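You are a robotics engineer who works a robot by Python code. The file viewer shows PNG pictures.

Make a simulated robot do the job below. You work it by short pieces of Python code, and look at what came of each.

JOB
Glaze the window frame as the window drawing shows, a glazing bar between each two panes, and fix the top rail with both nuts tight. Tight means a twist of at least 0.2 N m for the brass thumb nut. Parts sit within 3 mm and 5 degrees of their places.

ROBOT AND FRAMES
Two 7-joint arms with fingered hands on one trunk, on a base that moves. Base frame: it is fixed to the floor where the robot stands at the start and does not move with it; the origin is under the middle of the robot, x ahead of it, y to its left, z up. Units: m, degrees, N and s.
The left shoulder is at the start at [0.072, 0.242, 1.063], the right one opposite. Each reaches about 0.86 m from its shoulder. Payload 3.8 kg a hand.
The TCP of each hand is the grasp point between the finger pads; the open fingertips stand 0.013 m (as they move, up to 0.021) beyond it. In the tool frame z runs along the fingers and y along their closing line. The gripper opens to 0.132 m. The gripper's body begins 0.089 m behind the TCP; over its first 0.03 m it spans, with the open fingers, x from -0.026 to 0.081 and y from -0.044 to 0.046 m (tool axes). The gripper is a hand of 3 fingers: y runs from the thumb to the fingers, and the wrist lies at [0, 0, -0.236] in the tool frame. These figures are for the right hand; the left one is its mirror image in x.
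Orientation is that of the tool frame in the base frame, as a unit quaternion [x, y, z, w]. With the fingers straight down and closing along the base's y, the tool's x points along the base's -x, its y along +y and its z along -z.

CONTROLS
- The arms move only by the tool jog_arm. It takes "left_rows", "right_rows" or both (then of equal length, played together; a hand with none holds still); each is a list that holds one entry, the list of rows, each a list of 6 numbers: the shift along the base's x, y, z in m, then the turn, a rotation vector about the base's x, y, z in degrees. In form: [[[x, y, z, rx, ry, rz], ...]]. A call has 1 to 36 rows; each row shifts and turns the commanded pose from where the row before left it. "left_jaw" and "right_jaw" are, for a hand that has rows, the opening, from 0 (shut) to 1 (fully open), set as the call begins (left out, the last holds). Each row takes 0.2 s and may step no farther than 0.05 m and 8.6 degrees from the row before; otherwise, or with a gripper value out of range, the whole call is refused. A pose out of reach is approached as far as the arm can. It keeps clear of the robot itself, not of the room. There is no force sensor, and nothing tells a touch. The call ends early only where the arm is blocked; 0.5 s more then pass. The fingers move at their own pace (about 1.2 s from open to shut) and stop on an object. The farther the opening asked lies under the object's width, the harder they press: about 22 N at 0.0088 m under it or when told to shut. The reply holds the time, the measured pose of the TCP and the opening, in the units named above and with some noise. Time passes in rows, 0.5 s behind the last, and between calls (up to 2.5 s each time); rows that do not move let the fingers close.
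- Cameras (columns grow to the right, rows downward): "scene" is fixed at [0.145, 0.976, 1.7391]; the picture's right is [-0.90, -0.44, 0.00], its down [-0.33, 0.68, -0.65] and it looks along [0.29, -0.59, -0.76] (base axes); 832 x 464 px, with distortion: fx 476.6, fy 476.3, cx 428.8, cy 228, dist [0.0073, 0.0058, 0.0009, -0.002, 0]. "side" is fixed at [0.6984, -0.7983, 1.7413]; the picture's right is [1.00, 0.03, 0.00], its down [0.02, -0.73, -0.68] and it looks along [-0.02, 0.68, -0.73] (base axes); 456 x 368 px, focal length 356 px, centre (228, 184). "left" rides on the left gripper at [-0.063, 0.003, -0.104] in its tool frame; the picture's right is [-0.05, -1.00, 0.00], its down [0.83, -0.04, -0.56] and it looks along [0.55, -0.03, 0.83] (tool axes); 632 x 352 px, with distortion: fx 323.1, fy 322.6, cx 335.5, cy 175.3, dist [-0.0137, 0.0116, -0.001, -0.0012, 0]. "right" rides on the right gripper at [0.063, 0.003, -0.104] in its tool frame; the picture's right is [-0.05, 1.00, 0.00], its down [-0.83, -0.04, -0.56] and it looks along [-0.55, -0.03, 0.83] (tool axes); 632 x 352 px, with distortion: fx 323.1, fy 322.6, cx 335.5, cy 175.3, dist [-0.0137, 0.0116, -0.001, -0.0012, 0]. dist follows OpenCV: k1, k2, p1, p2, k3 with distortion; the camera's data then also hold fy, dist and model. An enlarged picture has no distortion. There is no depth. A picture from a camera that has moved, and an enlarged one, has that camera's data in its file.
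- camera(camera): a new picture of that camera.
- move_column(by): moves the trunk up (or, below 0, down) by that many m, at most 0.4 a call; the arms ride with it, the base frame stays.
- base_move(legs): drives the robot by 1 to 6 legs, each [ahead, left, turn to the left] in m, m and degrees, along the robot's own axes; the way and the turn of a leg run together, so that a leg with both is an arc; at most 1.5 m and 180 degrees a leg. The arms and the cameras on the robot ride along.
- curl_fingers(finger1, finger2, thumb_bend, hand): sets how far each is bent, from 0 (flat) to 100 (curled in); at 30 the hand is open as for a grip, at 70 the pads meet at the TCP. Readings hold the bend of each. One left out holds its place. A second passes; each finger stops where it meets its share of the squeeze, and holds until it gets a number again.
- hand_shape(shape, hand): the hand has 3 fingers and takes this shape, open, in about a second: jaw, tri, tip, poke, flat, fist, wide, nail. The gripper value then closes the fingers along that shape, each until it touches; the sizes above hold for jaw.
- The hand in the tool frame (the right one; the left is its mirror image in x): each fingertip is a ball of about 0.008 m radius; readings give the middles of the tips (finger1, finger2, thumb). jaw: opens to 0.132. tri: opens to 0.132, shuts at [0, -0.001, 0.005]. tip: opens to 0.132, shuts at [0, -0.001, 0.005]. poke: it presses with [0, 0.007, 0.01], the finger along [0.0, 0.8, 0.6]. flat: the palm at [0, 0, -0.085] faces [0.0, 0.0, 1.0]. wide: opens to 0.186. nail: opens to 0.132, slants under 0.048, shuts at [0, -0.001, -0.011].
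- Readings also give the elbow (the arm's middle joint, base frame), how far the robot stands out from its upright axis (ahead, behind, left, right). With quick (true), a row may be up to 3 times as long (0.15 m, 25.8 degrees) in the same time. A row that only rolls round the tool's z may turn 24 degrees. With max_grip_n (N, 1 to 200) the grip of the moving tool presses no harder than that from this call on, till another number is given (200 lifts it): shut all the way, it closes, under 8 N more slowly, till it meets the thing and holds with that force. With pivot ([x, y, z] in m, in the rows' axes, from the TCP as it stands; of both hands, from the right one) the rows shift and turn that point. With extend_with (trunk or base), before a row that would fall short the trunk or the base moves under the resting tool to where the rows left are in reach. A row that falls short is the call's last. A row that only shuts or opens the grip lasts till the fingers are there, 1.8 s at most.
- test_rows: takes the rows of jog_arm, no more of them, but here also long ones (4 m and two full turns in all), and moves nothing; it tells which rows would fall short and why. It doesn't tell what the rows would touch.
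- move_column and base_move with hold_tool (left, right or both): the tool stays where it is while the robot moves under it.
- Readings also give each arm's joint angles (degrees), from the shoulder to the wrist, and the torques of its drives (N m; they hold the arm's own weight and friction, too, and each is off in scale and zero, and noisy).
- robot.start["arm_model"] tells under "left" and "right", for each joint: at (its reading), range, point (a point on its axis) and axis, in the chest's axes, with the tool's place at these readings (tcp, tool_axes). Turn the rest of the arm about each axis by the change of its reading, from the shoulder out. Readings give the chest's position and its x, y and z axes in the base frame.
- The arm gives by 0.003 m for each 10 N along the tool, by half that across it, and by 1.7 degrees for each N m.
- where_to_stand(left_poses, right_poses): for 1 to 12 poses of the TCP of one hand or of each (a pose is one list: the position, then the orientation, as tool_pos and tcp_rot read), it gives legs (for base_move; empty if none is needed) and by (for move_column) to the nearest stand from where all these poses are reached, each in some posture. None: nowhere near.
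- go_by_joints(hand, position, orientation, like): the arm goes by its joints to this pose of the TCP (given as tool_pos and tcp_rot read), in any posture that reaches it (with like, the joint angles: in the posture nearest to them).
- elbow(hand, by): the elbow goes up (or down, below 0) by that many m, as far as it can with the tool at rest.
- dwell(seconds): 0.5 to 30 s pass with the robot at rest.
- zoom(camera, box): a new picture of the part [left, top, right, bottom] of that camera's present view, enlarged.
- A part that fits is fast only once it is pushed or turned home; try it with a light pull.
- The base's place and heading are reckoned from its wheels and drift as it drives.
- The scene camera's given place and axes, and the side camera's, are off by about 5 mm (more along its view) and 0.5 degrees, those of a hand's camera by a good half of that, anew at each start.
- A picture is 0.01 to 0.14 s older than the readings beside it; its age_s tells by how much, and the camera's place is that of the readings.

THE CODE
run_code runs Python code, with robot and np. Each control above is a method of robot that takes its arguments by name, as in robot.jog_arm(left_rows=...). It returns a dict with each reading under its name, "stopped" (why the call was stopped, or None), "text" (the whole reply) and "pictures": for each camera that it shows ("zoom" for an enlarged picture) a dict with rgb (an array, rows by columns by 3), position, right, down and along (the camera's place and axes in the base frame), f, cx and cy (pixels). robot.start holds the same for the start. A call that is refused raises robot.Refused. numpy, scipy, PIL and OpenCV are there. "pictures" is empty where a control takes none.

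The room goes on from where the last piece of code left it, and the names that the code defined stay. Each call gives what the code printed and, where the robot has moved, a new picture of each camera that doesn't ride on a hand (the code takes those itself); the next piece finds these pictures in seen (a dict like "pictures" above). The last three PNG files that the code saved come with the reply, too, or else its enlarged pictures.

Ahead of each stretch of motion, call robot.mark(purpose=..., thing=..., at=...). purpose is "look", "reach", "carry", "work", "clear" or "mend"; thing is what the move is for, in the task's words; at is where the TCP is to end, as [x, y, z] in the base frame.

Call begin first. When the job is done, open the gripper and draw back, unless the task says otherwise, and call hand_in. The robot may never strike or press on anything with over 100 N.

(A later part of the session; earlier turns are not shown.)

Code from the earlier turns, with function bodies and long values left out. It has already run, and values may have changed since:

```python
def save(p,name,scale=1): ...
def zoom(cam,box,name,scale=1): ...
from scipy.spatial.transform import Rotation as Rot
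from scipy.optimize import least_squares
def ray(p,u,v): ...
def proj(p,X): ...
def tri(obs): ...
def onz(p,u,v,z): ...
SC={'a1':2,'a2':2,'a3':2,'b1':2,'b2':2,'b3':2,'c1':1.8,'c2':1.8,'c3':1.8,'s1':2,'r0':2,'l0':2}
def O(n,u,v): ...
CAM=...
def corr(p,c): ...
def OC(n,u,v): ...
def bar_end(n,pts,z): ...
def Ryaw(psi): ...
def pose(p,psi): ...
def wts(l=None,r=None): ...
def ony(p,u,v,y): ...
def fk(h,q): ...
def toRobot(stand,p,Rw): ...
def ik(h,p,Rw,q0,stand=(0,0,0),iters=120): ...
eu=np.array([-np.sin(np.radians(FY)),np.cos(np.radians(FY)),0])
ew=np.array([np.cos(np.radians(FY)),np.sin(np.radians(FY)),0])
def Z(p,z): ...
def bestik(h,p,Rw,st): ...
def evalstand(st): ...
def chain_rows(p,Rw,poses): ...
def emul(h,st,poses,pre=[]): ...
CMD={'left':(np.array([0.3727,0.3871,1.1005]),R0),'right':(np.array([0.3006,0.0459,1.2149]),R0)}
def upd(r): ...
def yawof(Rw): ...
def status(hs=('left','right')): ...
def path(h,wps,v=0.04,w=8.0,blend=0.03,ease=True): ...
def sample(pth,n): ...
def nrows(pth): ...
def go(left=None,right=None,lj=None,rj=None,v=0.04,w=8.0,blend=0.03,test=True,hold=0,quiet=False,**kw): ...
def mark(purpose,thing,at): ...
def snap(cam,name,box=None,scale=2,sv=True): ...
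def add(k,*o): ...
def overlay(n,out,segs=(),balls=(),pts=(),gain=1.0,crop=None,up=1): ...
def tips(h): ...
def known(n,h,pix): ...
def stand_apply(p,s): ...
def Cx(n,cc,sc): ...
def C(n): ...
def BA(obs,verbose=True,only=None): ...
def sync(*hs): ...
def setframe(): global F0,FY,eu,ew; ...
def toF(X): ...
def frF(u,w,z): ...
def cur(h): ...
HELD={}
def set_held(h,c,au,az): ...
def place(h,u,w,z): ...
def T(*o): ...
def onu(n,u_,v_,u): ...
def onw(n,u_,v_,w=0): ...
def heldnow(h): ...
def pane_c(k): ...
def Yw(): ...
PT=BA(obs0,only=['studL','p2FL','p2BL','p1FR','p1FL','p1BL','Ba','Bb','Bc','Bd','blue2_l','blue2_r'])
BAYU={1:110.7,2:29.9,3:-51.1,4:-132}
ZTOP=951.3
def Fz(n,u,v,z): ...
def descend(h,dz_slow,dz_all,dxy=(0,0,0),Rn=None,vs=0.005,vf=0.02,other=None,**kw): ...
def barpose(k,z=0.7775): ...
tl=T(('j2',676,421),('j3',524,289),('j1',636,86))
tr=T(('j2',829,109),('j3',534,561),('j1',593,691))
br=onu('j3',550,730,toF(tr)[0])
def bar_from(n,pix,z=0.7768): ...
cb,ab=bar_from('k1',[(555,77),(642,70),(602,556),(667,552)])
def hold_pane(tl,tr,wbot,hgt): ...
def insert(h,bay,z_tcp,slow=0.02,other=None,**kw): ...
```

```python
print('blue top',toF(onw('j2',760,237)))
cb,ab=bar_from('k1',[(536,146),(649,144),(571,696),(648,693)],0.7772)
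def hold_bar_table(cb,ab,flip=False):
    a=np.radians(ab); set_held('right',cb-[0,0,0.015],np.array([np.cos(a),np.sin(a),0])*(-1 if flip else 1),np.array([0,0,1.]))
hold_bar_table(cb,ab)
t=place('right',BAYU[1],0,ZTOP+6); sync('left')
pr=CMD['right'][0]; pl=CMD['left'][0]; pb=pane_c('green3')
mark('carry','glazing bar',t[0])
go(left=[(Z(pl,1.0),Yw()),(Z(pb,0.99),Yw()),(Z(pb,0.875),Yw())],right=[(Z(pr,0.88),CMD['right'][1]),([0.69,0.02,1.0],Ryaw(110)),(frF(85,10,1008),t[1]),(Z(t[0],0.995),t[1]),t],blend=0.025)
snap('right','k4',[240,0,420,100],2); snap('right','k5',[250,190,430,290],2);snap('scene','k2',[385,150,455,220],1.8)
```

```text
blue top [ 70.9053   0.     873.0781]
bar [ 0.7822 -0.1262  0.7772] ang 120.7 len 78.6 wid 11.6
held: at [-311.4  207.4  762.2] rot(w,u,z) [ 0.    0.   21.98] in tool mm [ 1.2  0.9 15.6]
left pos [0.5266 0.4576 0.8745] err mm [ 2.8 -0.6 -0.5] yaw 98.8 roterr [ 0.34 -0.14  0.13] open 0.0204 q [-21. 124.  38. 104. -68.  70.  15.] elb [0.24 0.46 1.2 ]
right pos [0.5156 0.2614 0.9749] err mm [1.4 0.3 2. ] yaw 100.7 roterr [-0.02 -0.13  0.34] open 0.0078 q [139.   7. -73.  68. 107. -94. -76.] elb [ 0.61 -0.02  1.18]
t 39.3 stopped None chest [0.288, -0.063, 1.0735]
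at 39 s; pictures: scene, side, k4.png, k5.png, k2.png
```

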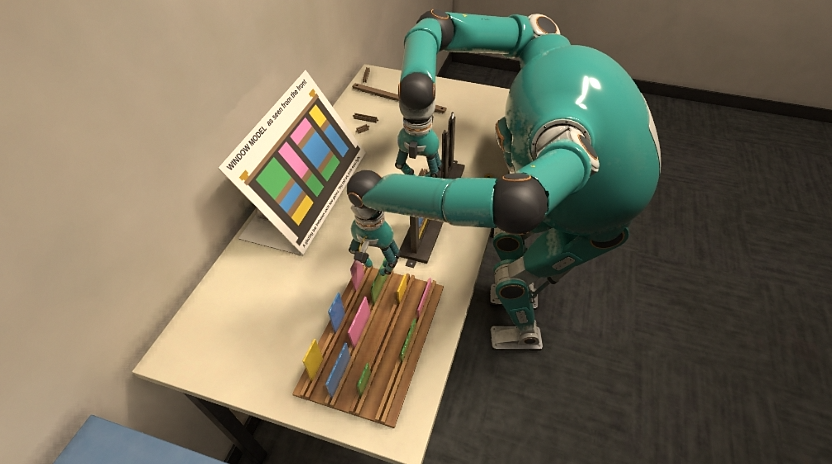

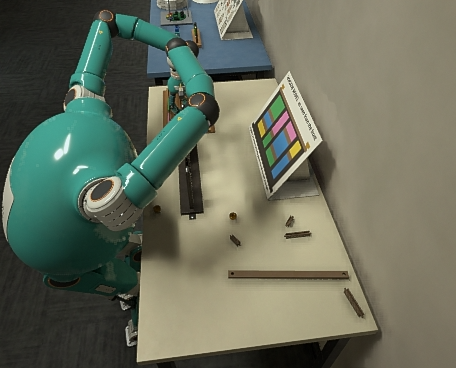

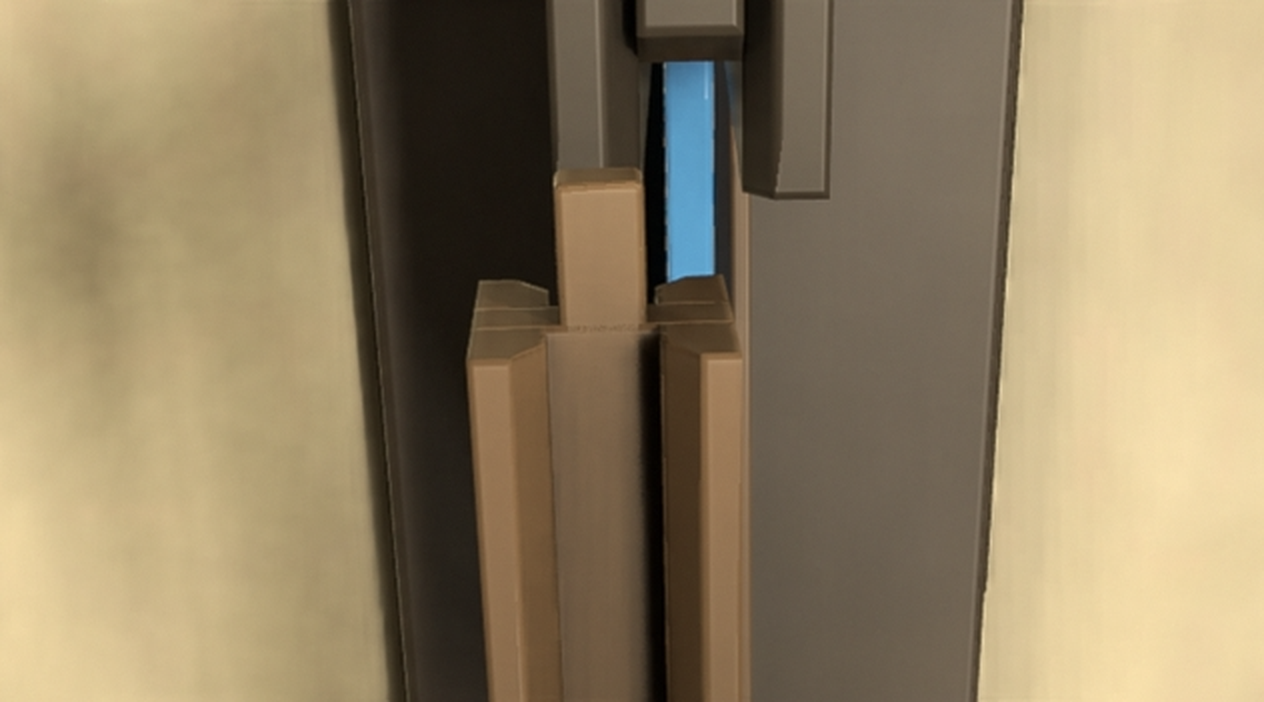

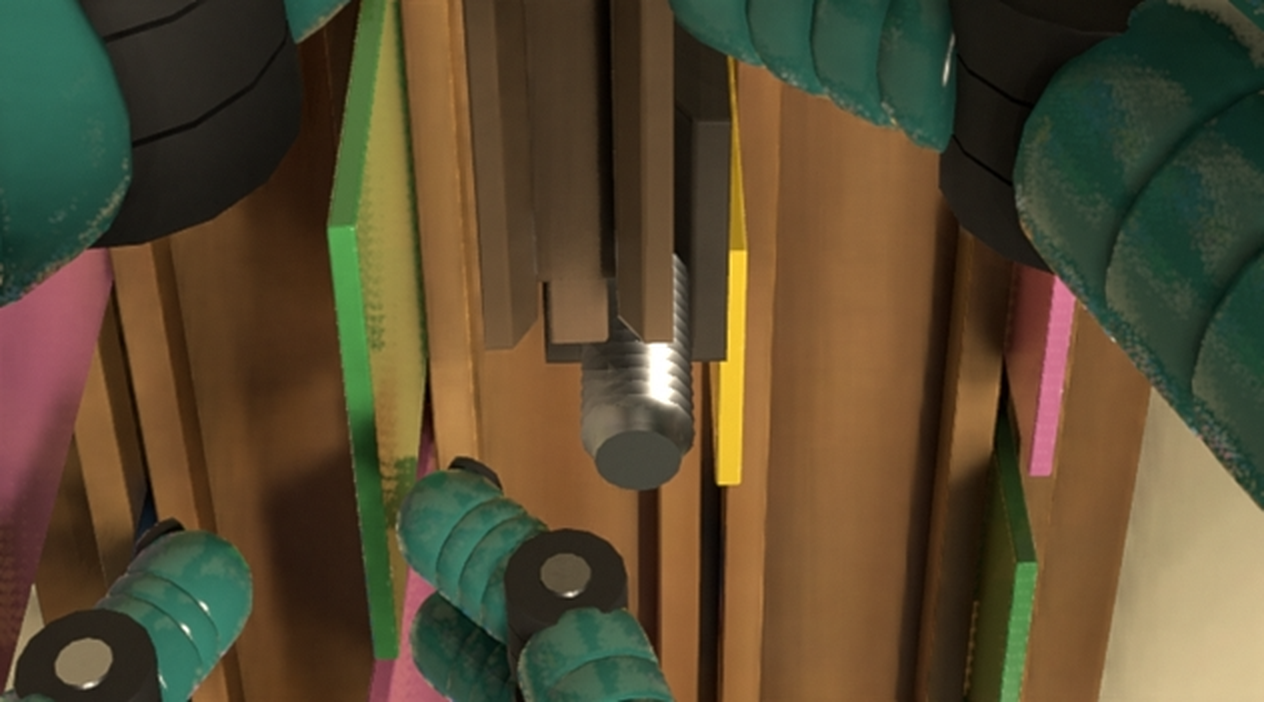

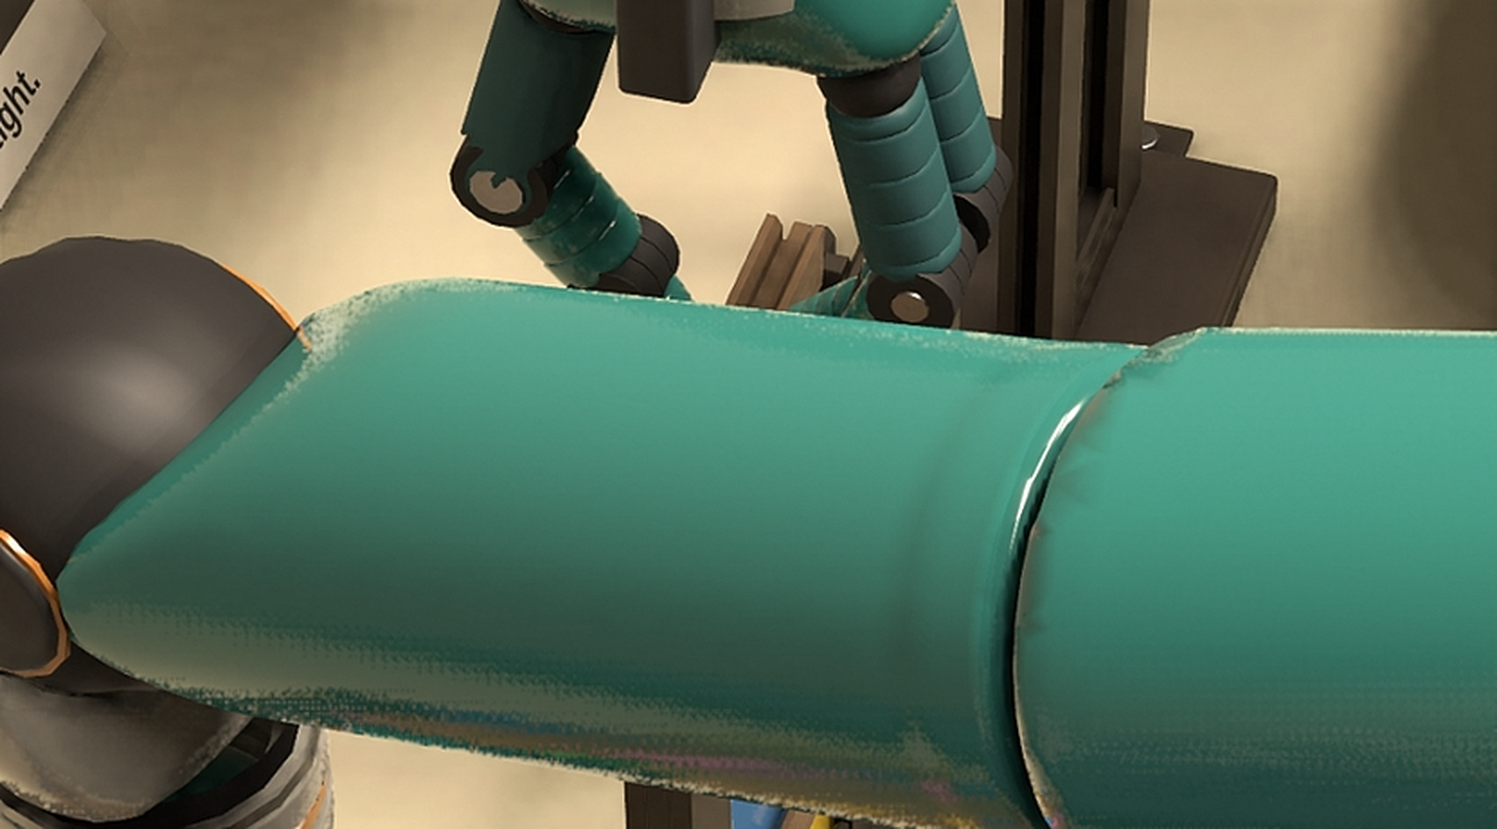

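```python
PU={1:(151.85,175.9),2:(49.7,69.7),3:(-10,10),4:(-112.1,-92.1),5:(-175.9,-151.85)}
def postpt(i,fb,lr): return frF(PU[i][1 if lr=='L' else 0],6.85 if fb=='B' else -6.85,ZTOP)
def fit_bar(fpts,bpts,L=80.6,h='right',Wd=11.9,H=15):
    """fpts: (pic,u,v,X); bpts: (pic,u,v,(su,sw,top)). Hand-camera shift is fitted from the frame's points."""
    Rf=Rot.from_matrix(np.stack([ew,eu,[0,0,1]],1)); c0=heldnow(h)[0]
    def res(x):
        r=[]
        def cam(n):
            p=C(n)
            if CAM[n]==h: p=dict(p); p['position']=p['position']+x[:3]
            return p
        for n,u,v,X in fpts:
            p=cam(n); r+=list((proj(p,X)[0]-np.array([u,v])/SC[n])/p['f']*np.linalg.norm(X-p['position'])/0.0002)
        Ro=Rf*Rot.from_rotvec(x[6:9])
        for n,u,v,(su,sw,tp) in bpts:
            X=c0+x[3:6]+Ro.apply(np.array([sw*Wd/2,su*L/2,tp*H])/1000); p=cam(n)
            r+=list((proj(p,X)[0]-np.array([u,v])/SC[n])/p['f']*np.linalg.norm(X-p['position'])/(0.00015 if CAM[n]==h else 0.0005))
        return np.r_[r,x[:3]/0.0012,x[6]/np.radians(1.0),x[7]/np.radians(3)]
    s=least_squares(res,np.zeros(9),x_scale=0.001); x=s.x
    print('cam shift',(x[:3]*1000).round(1),'rms',np.sqrt(np.mean(s.fun**2)).round(2))
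    Ro=Rf*Rot.from_rotvec(x[6:9]); c=c0+x[3:6]
    p,Rw=cur(h); CMD[h]=(p+x[:3],Rw)
    HELD[h]=(Rw.inv().apply(c-p-x[:3]),Rw.inv()*Ro)
    print('bar bottom centre',toF(c).round(2),'rot(w,u,z)',np.degrees(x[6:9]).round(2),'in tool',(HELD[h][0]*1000).round(1)); return c
c=fit_bar([('k4',829,194,postpt(2,'F','L')),('k5',729,122,postpt(1,'F','R')),('k5',727,360,postpt(1,'F','L')),('k5',546,361,postpt(1,'B','L')),('k5',638,459,PT['studL'])],
 [('k4',467,363,(-1,1,1)),('k4',742,358,(-1,-1,1)),('k4',480,280,(-1,1,0)),('k4',723,275,(-1,-1,0)),('k5',485,349,(1,1,1)),('k5',673,342,(1,-1,1)),('k2',768,213,(-1,1,1)),('k2',826,225,(-1,-1,1))])
snap('left','k6',[170,0,520,280],2)
```

```text
cam shift [ 1.   1.  -1.3] rms 0.57
bar bottom centre [112.47   4.37 957.71] rot(w,u,z) [-0.76 -2.04  0.21] in tool [ 0.4 -0.9 15.9]
at 39 s; pictures: k6.png
```

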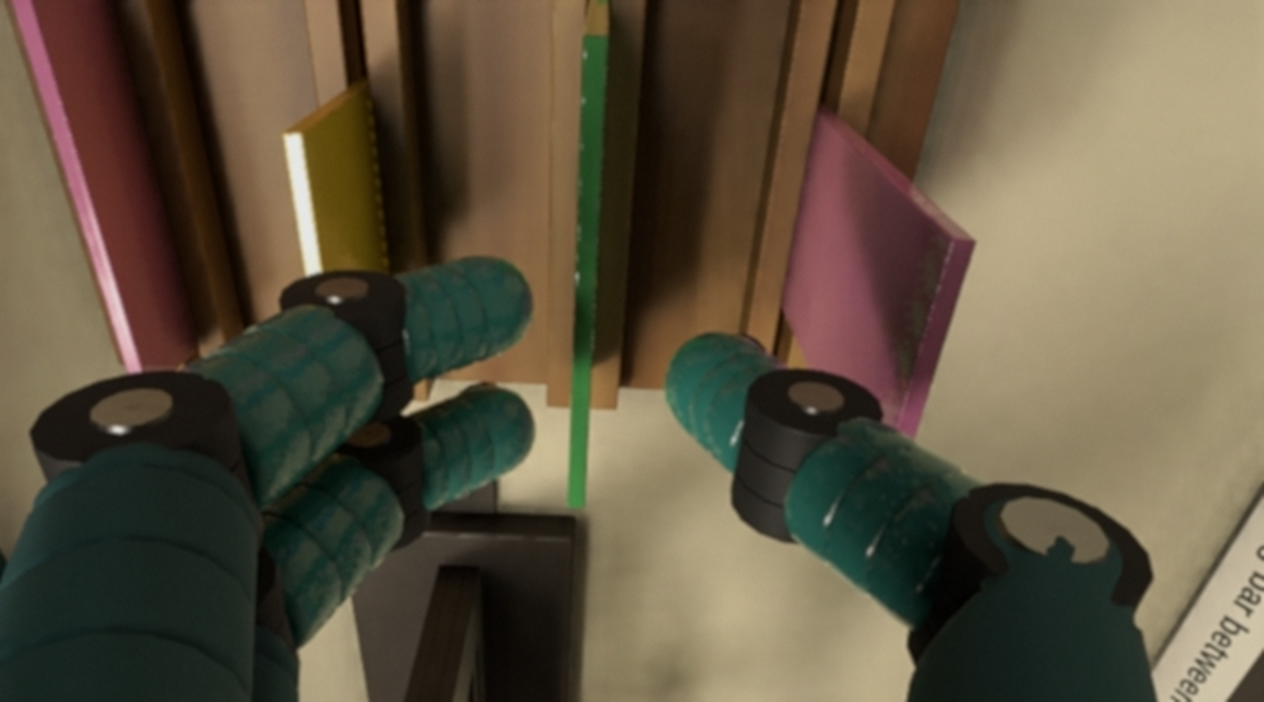

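```python
def pane_from(n,a,b,z):
    A=onz(*OC(n,*a),z);B=onz(*OC(n,*b),z); d=A-B; ang=np.degrees(np.arctan2(d[1],d[0])); print('pane',(A+B)/2,'len %.1f ang %.1f'%(np.linalg.norm(d)*1000,ang)); return (A+B)/2,ang
pb,ap=pane_from('k6',(596,36),(577,506),0.845); print(pane_c('green3'))
t=place('right',BAYU[1],0,ZTOP+2.5); sync('left')
mark('carry','glazing bar',t[0])
go(left=[(Z(pb,0.837),Yw())],right=[t],v=0.02)
snap('right','k4',[240,0,420,100],2); snap('right','k5',[250,190,430,290],2); snap('left','k6',[170,0,520,280],2)
```

```text
pane [0.5239 0.4578 0.845 ] len 91.7 ang 98.8
[0.5238 0.4582 0.845 ]
left pos [0.5227 0.4589 0.8368] err mm [-1.2  1.1 -0.2] yaw 98.8 roterr [ 0.34 -0.14  0.13] open 0.0204 q [-26. 126.  36. 104. -68.  63.  15.] elb [0.24 0.46 1.2 ]
right pos [0.5122 0.2603 0.9705] err mm [-1.   0.4  0.7] yaw 100.3 roterr [ 0.34 -0.1  -0.28] open 0.0078 q [138.   8. -72.  70. 107. -93. -75.] elb [ 0.61 -0.02  1.18]
t 40.1 stopped None chest [0.2878, -0.0629, 1.0735]
at 40 s; pictures: scene, side, k4.png, k5.png, k6.png
```

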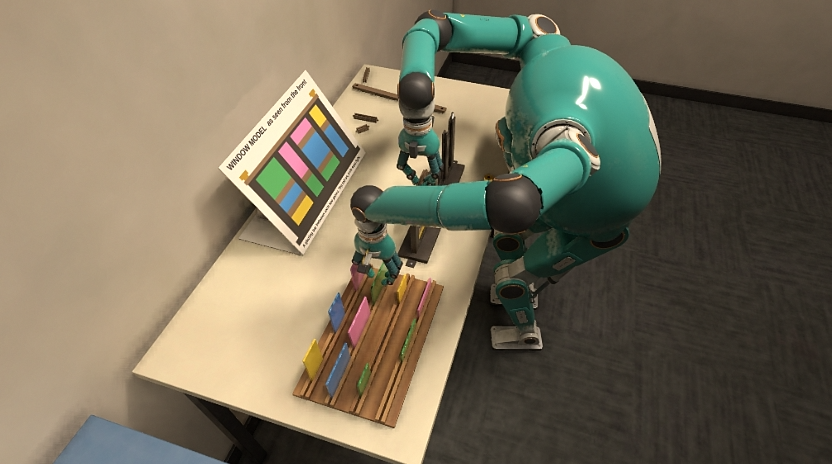

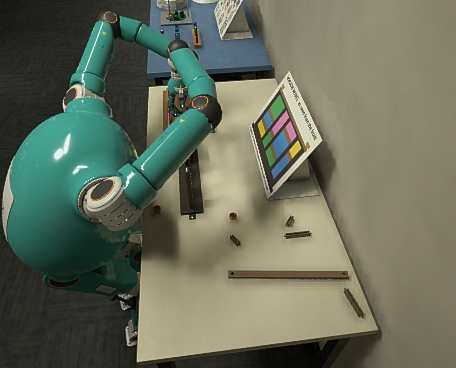

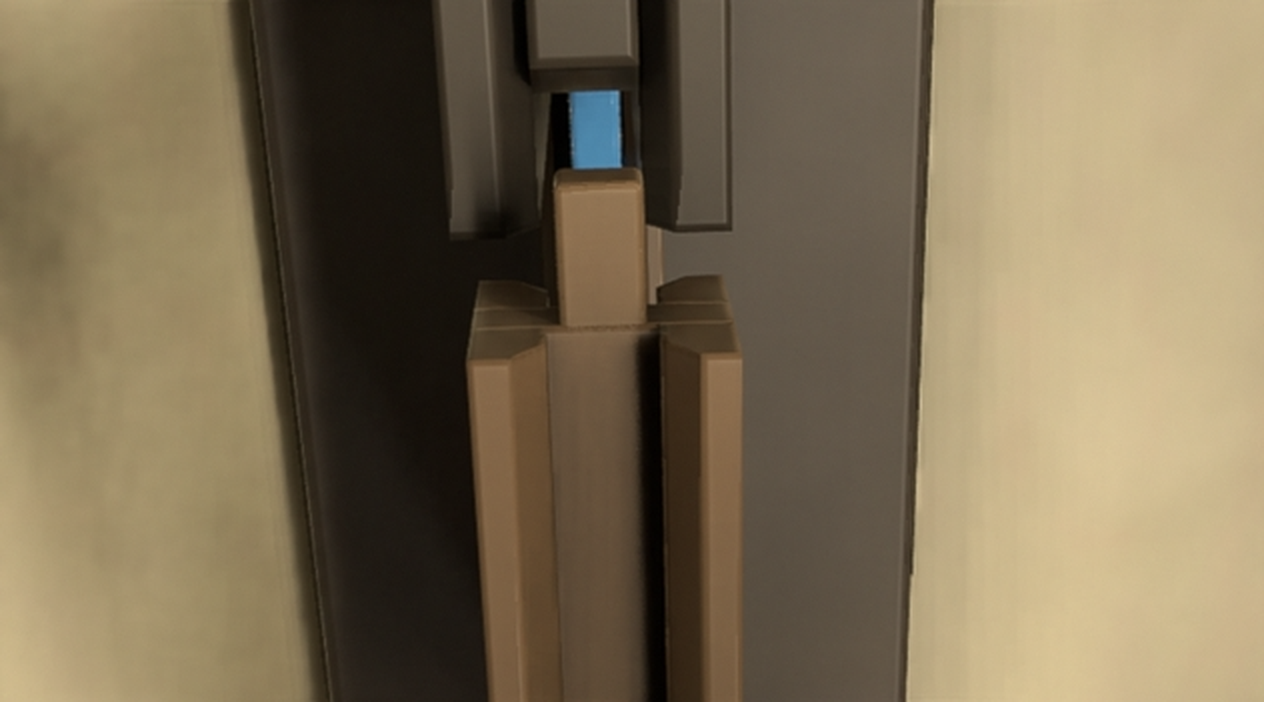

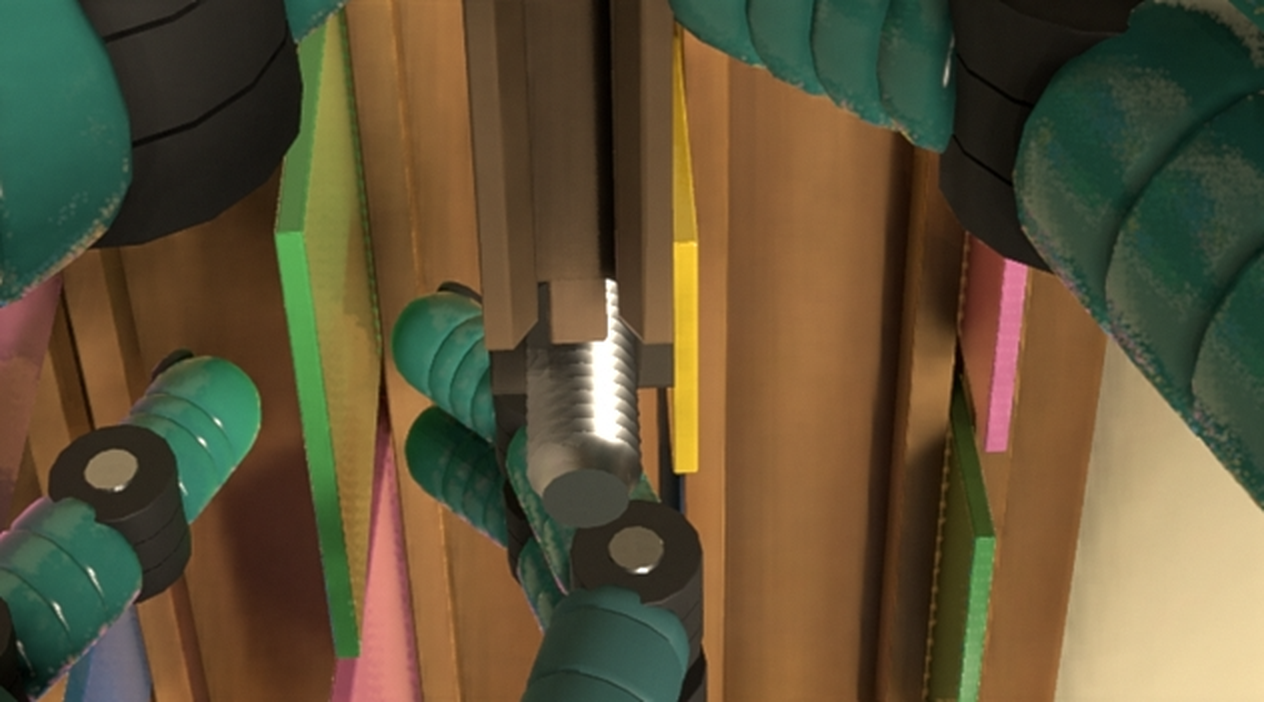

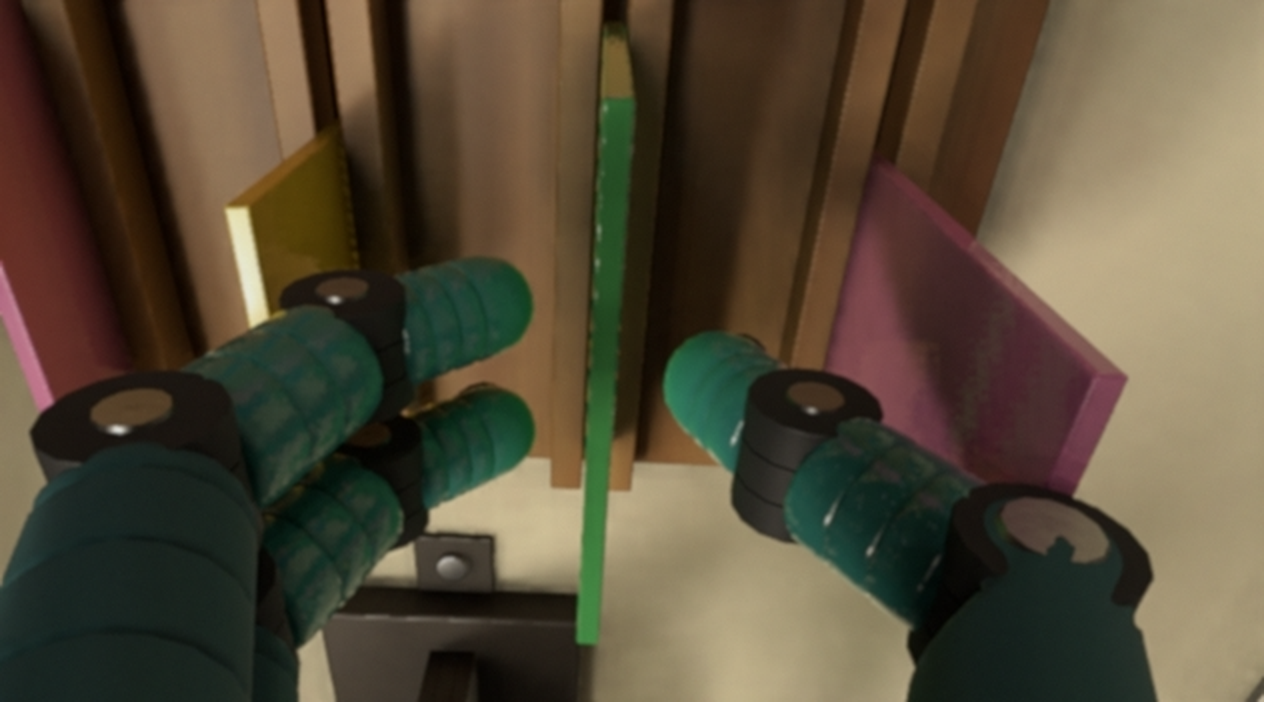

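```python
bp=[('k4',467,363,(-1,1,1)),('k4',742,358,(-1,-1,1)),('k4',480,280,(-1,1,0)),('k4',723,275,(-1,-1,0)),('k5',485,349,(1,1,1)),('k5',673,342,(1,-1,1))]
c=fit_bar([('k4',731,225,postpt(2,'F','L')),('k4',450,234,postpt(2,'B','L')),('k5',672,386,postpt(1,'F','L')),('k5',492,393,postpt(1,'B','L')),('k5',585,498,PT['studL'])],bp)
def bar_insert(c,bay,zbot,other=None,**kw):
    f=toF(c); d=(eu*(BAYU[bay]-f[0])-ew*f[1])/1000; print('corr',BAYU[bay]-f[0],-f[1])
    descend('right',0.015,(f[2]-zbot)/1000,dxy=d,other=other,**kw)
mark('carry','glazing bar',Z(CMD['right'][0],0.881))
bar_insert(c,1,865,other=[],left_jaw=0.0,max_grip_n=14)
snap('right','k4',[180,0,500,250],2);snap('scene','k2',[385,175,465,255],1.8)
```

```text
cam shift [-1.  -0.2 -1. ] rms 0.42
bar bottom centre [111.5   -0.21 954.79] rot(w,u,z) [-0.15 -0.26 -0.34] in tool [ 0.2 -2.5 14.6]
corr -0.8020963413663367 0.20915121975183515
right pos [0.5108 0.2591 0.8827] err mm [-0.7 -0.2  3. ] yaw 100.3 roterr [-0.22 -0.26  0.  ] open 0.0079 q [130.   6. -79.  75. 101. -85. -73.] elb [ 0.62 -0.02  1.13]
left pos [0.5229 0.4589 0.8365] err mm [-1.   1.1 -0.5] yaw 98.6 roterr [ 0.41 -0.05 -0.03] open 0.0001 q [-26. 126.  36. 104. -68.  63.  15.] elb [0.25 0.46 1.2 ]
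t 42.9 stopped None chest [0.2864, -0.0622, 1.0748]
[12.54, 3.77, 6.68, 0.18, 0.59, 0.11, -0.02]
at 43 s; pictures: scene, side, k4.png, k2.png
```

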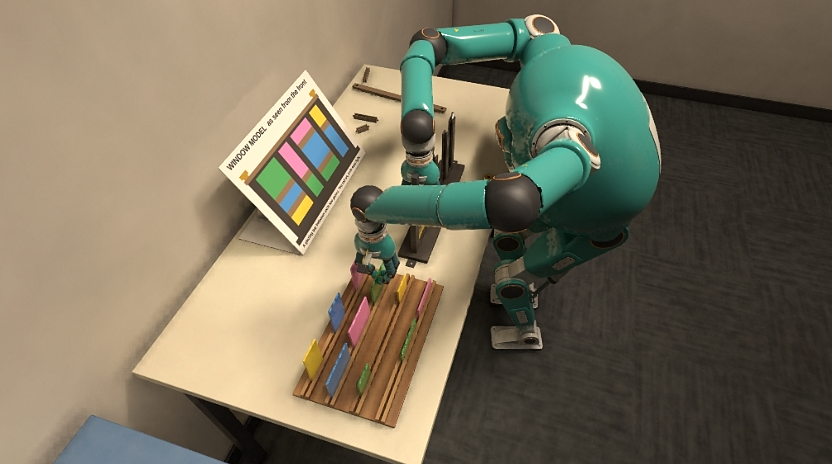

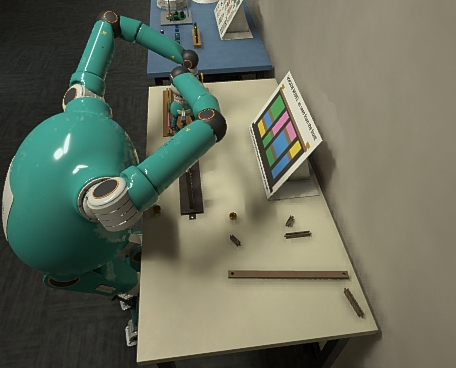

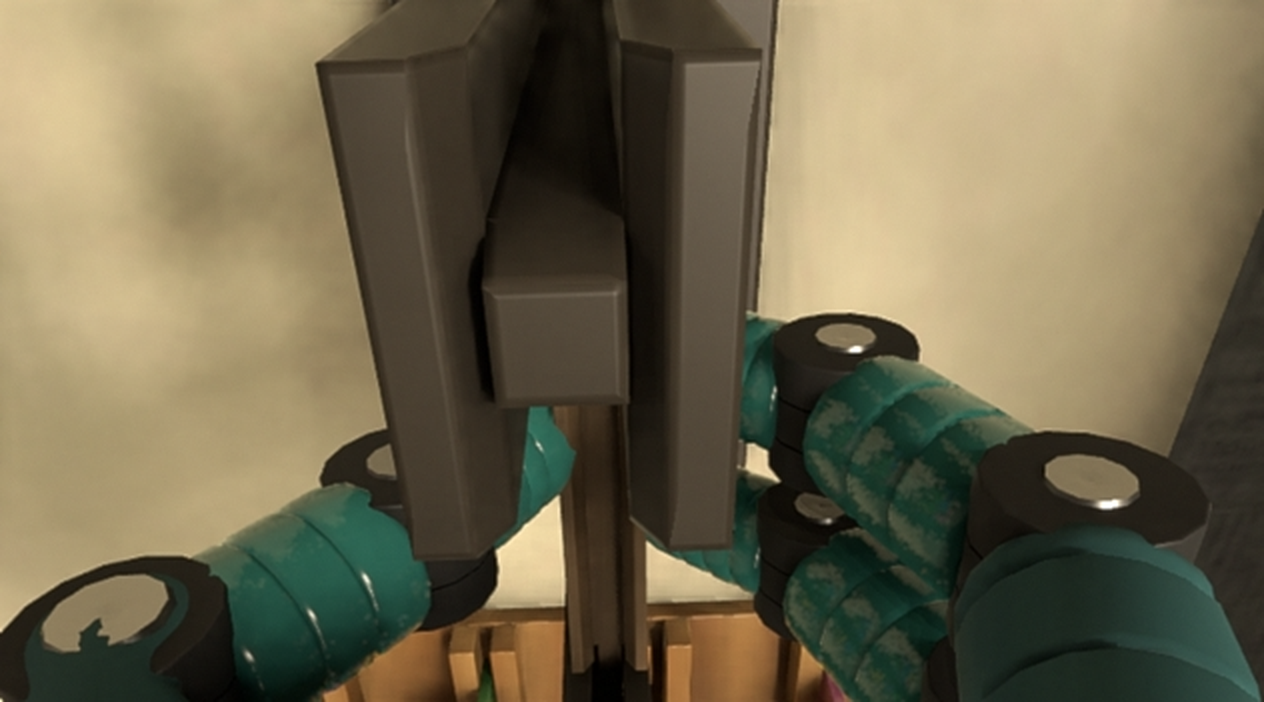

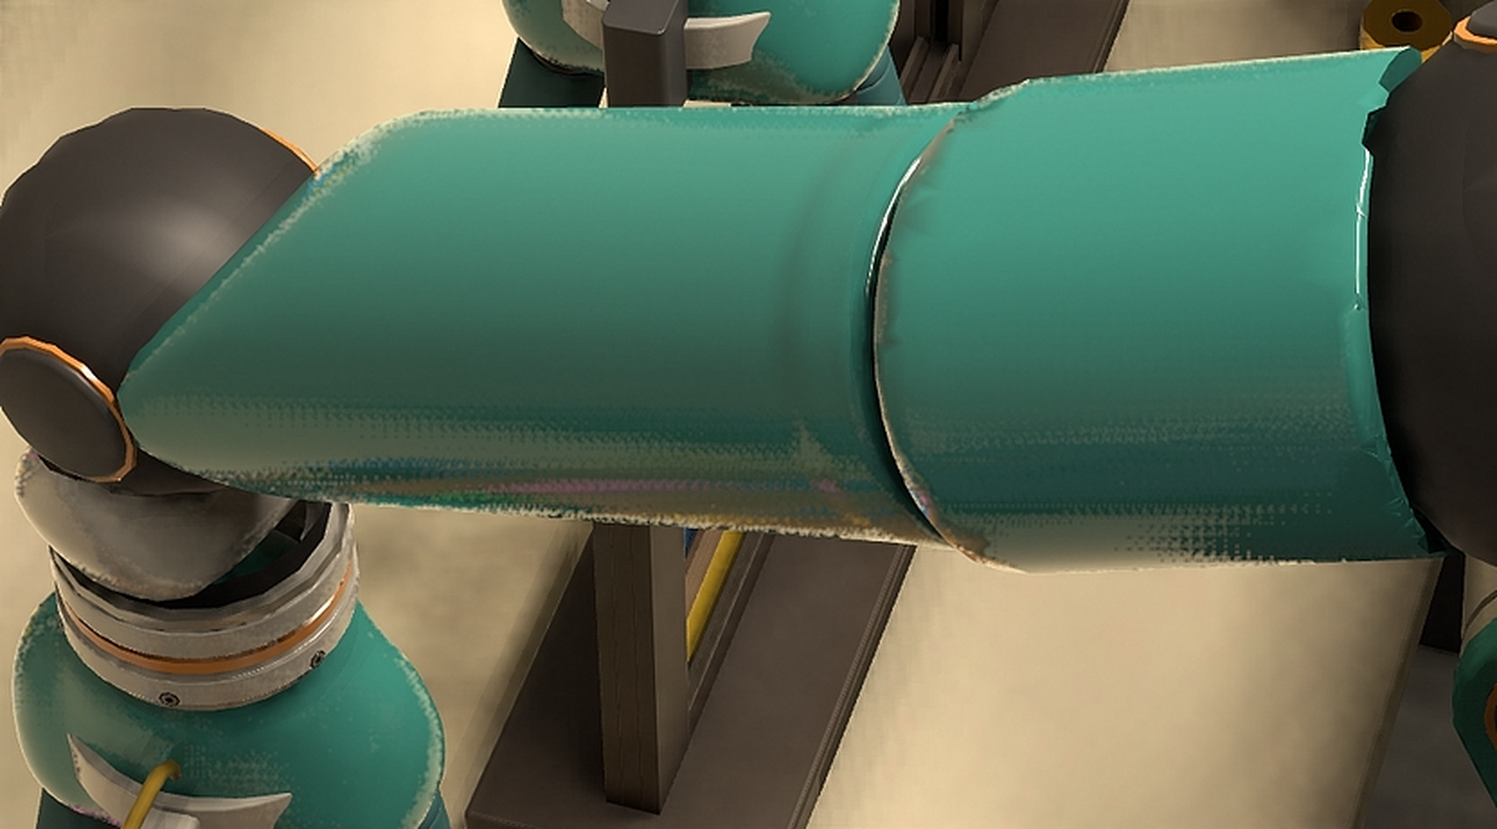

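```python
mark('clear','glazing bar',CMD['right'][0])
go(right=[],rj=0.22,quiet=True)
o,Ro=HELD['left']; up=Ro.apply([0,0,1]); PANE_TOP=(o+up*0.039,Ro); print(PANE_TOP[0])
def held_guess(hgt):
    ot,Ro=PANE_TOP; ot=ot.copy(); ot[0]=0; HELD['left']=(ot-Ro.apply([0,0,1])*hgt/1000,Ro)
# nominal: no yaw or pitch in the hand, 4.2 deg roll
Rf=Rot.from_matrix(np.stack([ew,eu,[0,0,1]],1))
PANE_TOP=(np.array([0,0.0006,-0.008]),Yw().inv()*Rf*Rot.from_rotvec([0,np.radians(-4.2),0]))
held_guess(76); print(HELD['left'][0])
t=place('left',BAYU[1],0,ZTOP+7); sync('left')
dS1=np.array([np.cos(np.radians(130.4)),np.sin(np.radians(130.4)),0]); cS1=(PT['S1a']+PT['S1b'])/2+dS1*0.0195
pr=CMD['right'][0]; pl=CMD['left'][0]
mark('carry','green pane',t[0])
go(left=[(Z(pl,0.97),Yw()),(Z(pl-eu*0.03,1.055),Yw()),(Z(t[0],1.055),t[1]),t],right=[(Z(pr,1.005),CMD['right'][1]),([0.66,0.02,1.0],Ryaw(112)),(Z(cS1,0.87),Ryaw(130.4)),(Z(cS1,0.812),Ryaw(130.4))],blend=0.02)
snap('left','j1',[200,0,480,260],2);snap('scene','j2',[385,135,465,215],1.8);snap('side','j3',[155,75,215,135],2.5)
```

```text
[-0.0009  0.0007 -0.0079]
[ 0.     -0.005   0.0678]
left pos [0.5131 0.2583 1.0271] err mm [-0.4 -1.5  0.8] yaw 98.9 roterr [0.17 0.04 0.21] open 0.0001 q [ -2. 138.  52. 115. -46.  86.  41.] elb [0.26 0.4  1.28]
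right pos [ 0.7093 -0.1441  0.813 ] err mm [-0.2  0.   1. ] yaw 130.2 roterr [-0.15 -0.06 -0.17] open 0.0288 q [  95.   82.  -71.  131.   88.  -81. -127.] elb [ 0.69 -0.43  1.09]
t 48.1 stopped None chest [0.286, -0.0623, 1.0753]
at 48 s; pictures: scene, side, j1.png, j2.png, j3.png
```

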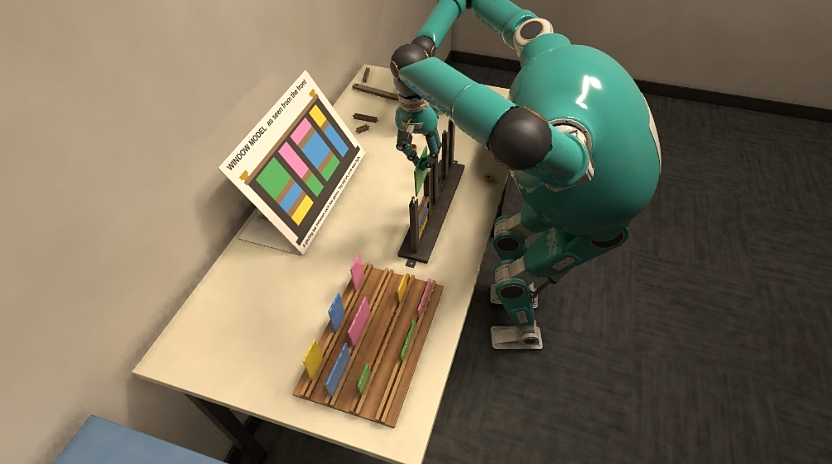

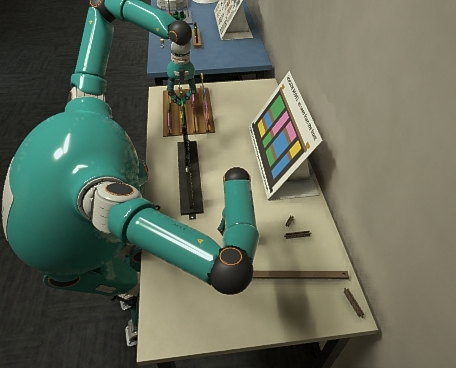

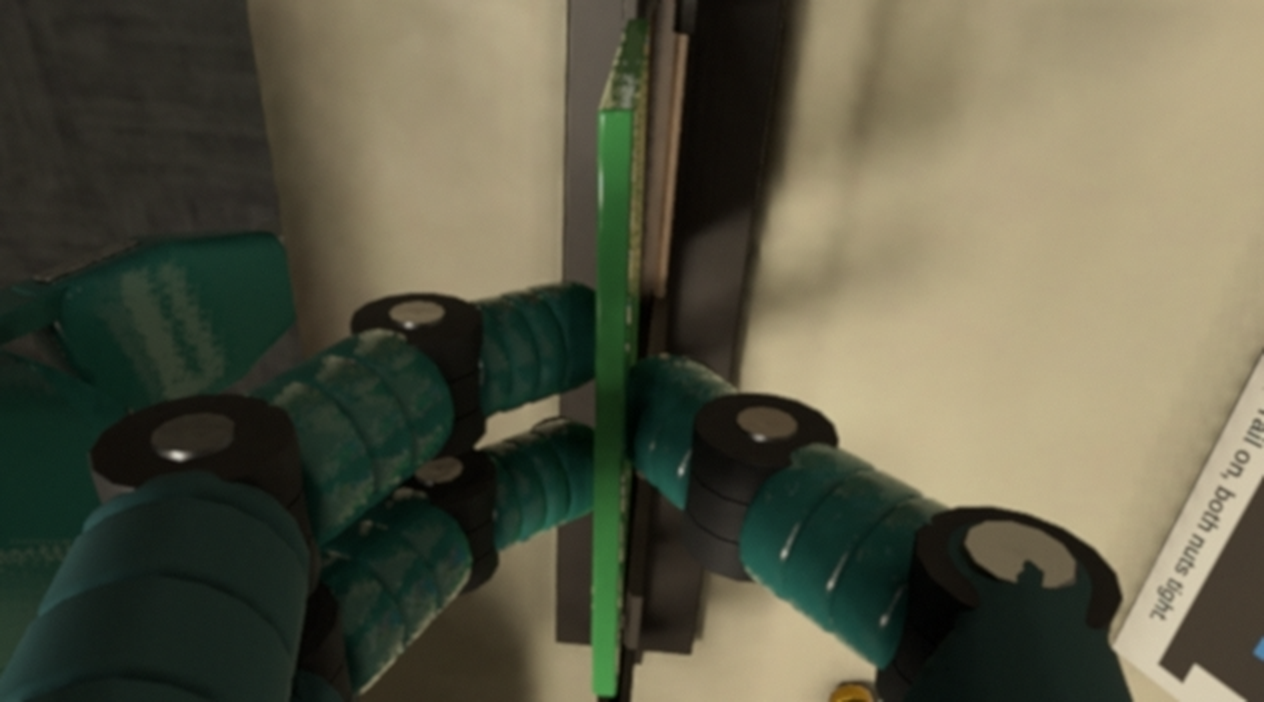

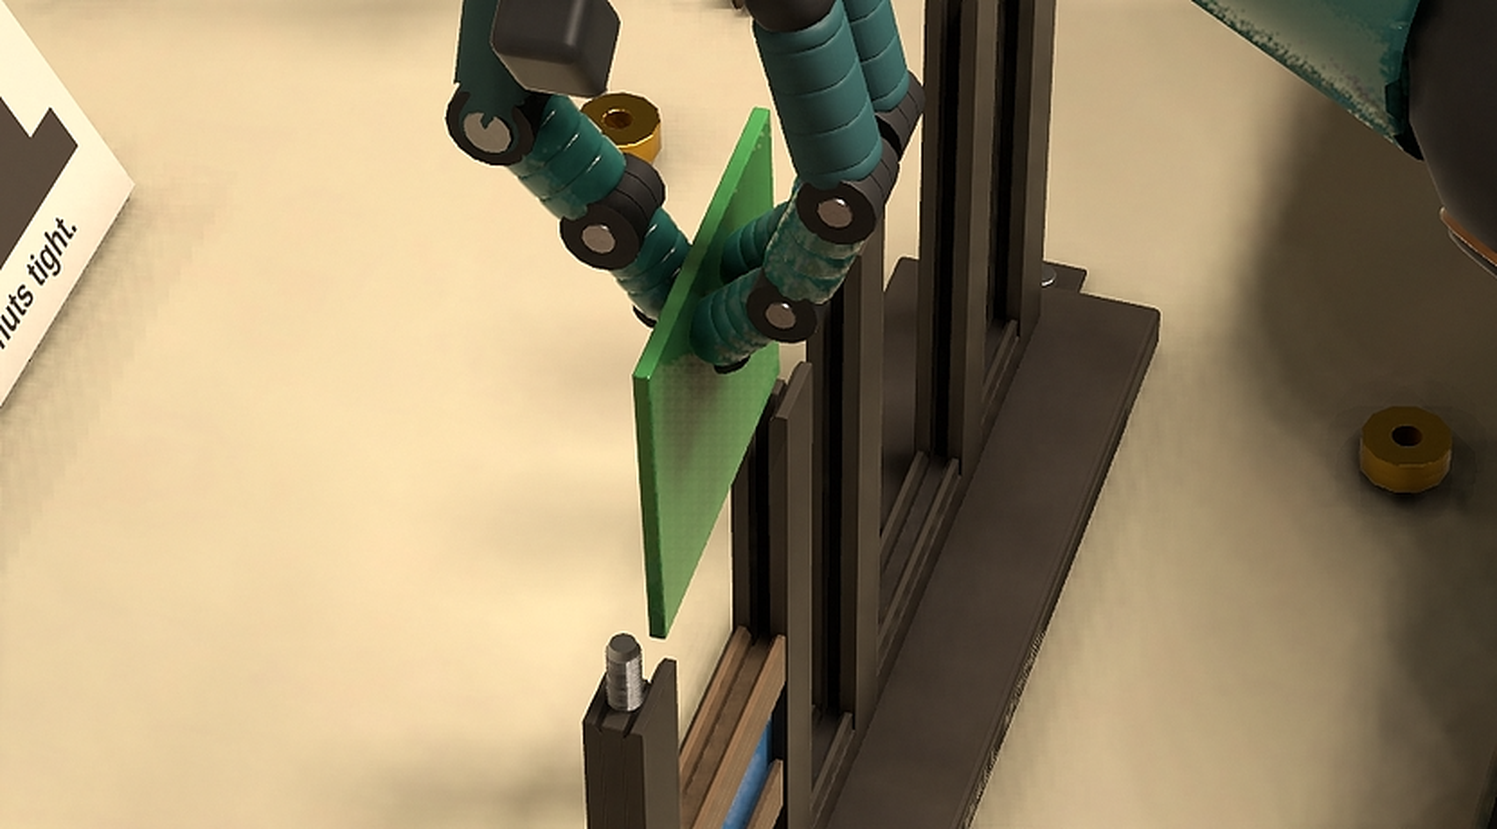

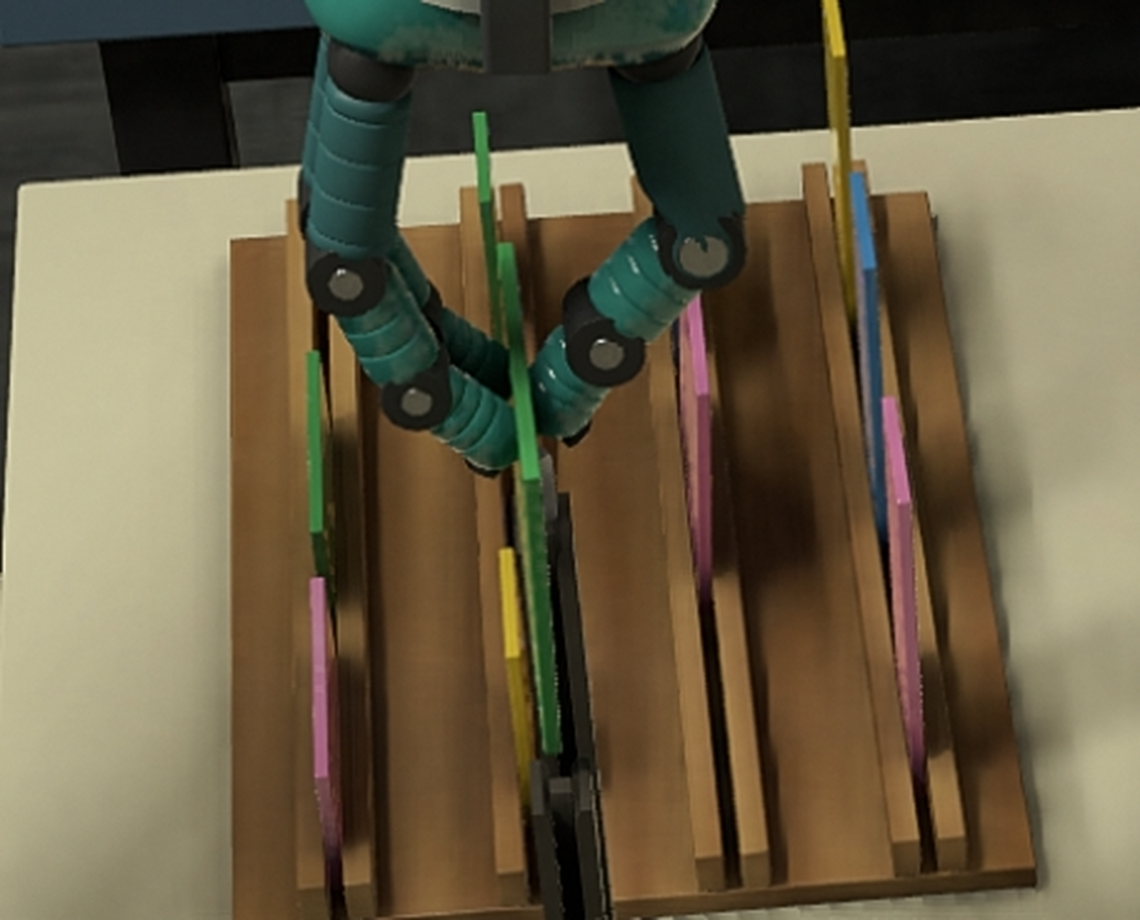

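```python
def fit_pane(pts,Wd,H,h='left'):
    Rf=Rot.from_matrix(np.stack([ew,eu,[0,0,1]],1)); c0=heldnow(h)[0]
    def res(x):
        r=[]; Ro=Rf*Rot.from_rotvec(x[6:9])
        for n,u,v,(su,tp) in pts:
            p=C(n)
            if CAM[n]==h: p=dict(p); p['position']=p['position']+x[:3]
            X=c0+x[3:6]+Ro.apply(np.array([0,su*Wd/2,tp*H])/1000)
            r+=list((proj(p,X)[0]-np.array([u,v])/SC[n])/p['f']*np.linalg.norm(X-p['position'])/0.0003)
        return np.r_[r,x[:3]/0.001]
    s=least_squares(res,np.zeros(9),x_scale=0.001); x=s.x
    Ro=Rf*Rot.from_rotvec(x[6:9]); c=c0+x[3:6]; p,Rw=cur(h)
    HELD[h]=(Rw.inv().apply(c-p),Rw.inv()*Ro)
    print('cam shift',(x[:3]*1000).round(1),'rms',np.sqrt(np.mean(s.fun**2)).round(2),'bottom centre',toF(c).round(2),'rot(w,u,z)',np.degrees(x[6:9]).round(2),'in tool',(HELD[h][0]*1000).round(1)); return c
c=fit_pane([('j1',616,109,(1,1)),('j1',605,695,(-1,1)),('j1',638,20,(1,0)),('j2',642,377,(1,1)),('j2',761,108,(-1,1)),('j2',657,636,(1,0)),('j3',505,244,(1,1)),('j3',531,477,(-1,1)),('j3',551,752,(-1,0))],92,76)
print('bar2 top',toF(onu('j2',737,627,70.4)),toF(onu('j2',783,636,70.4)))
snap('right','k1',[170,0,510,240],2)
```

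```text
cam shift [ 1.   1.5 -0.3] rms 0.65 bottom centre [108.75  -2.41 960.21] rot(w,u,z) [0.64 1.68 1.65] in tool [ 0.7 -3.1 66.8]
bar2 top [ 70.4      6.0042 879.3784] [ 70.4     -5.7653 879.796 ]
at 48 s; pictures: k1.png
```

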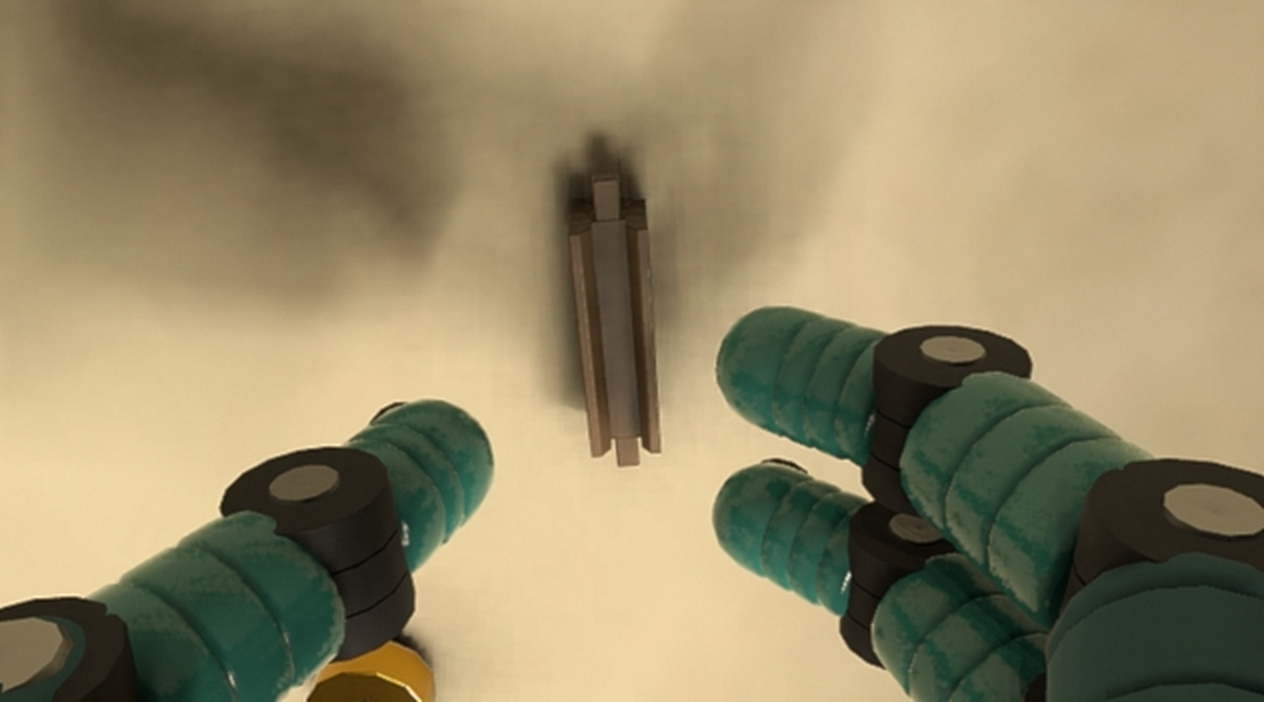

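```python
cb,ab=bar_from('k1',[(569,236),(650,229),(592,457),(661,452)],0.7765); sync('right')
mark('carry','green pane',Z(CMD['left'][0],0.9425))
insert('left',1,0.9425,other=[(Z(cb,0.7765),Ryaw(ab))])
snap('scene','j2',[385,160,465,240],1.8);snap('right','k1',[170,0,510,240],2)
```

```text
bar [ 0.708  -0.1459  0.7765] ang 131.5 len 38.0 wid 11.9
corr [2.6753 0.468  0.0142]
left pos [0.516  0.2596 0.9516] err mm [ 2.8 -1.4  9.1] yaw 97.2 roterr [ 0.24 -0.45  0.04] open 0.0029 q [ -9. 136.  49. 123. -55.  73.  43.] elb [0.27 0.42 1.26]
right pos [ 0.7069 -0.1474  0.7753] err mm [-1.1 -1.5 -1.2] yaw 131.2 roterr [-0.26 -0.01 -0.28] open 0.0288 q [  91.   81.  -73.  130.   82.  -78. -127.] elb [ 0.69 -0.43  1.08]
t 50.4 stopped None chest [0.2848, -0.0638, 1.075]
[0.4, 5.3, -0.63, 2.65, 0.26, -0.02, -0.25]
at 50 s; pictures: scene, side, j2.png, k1.png
```

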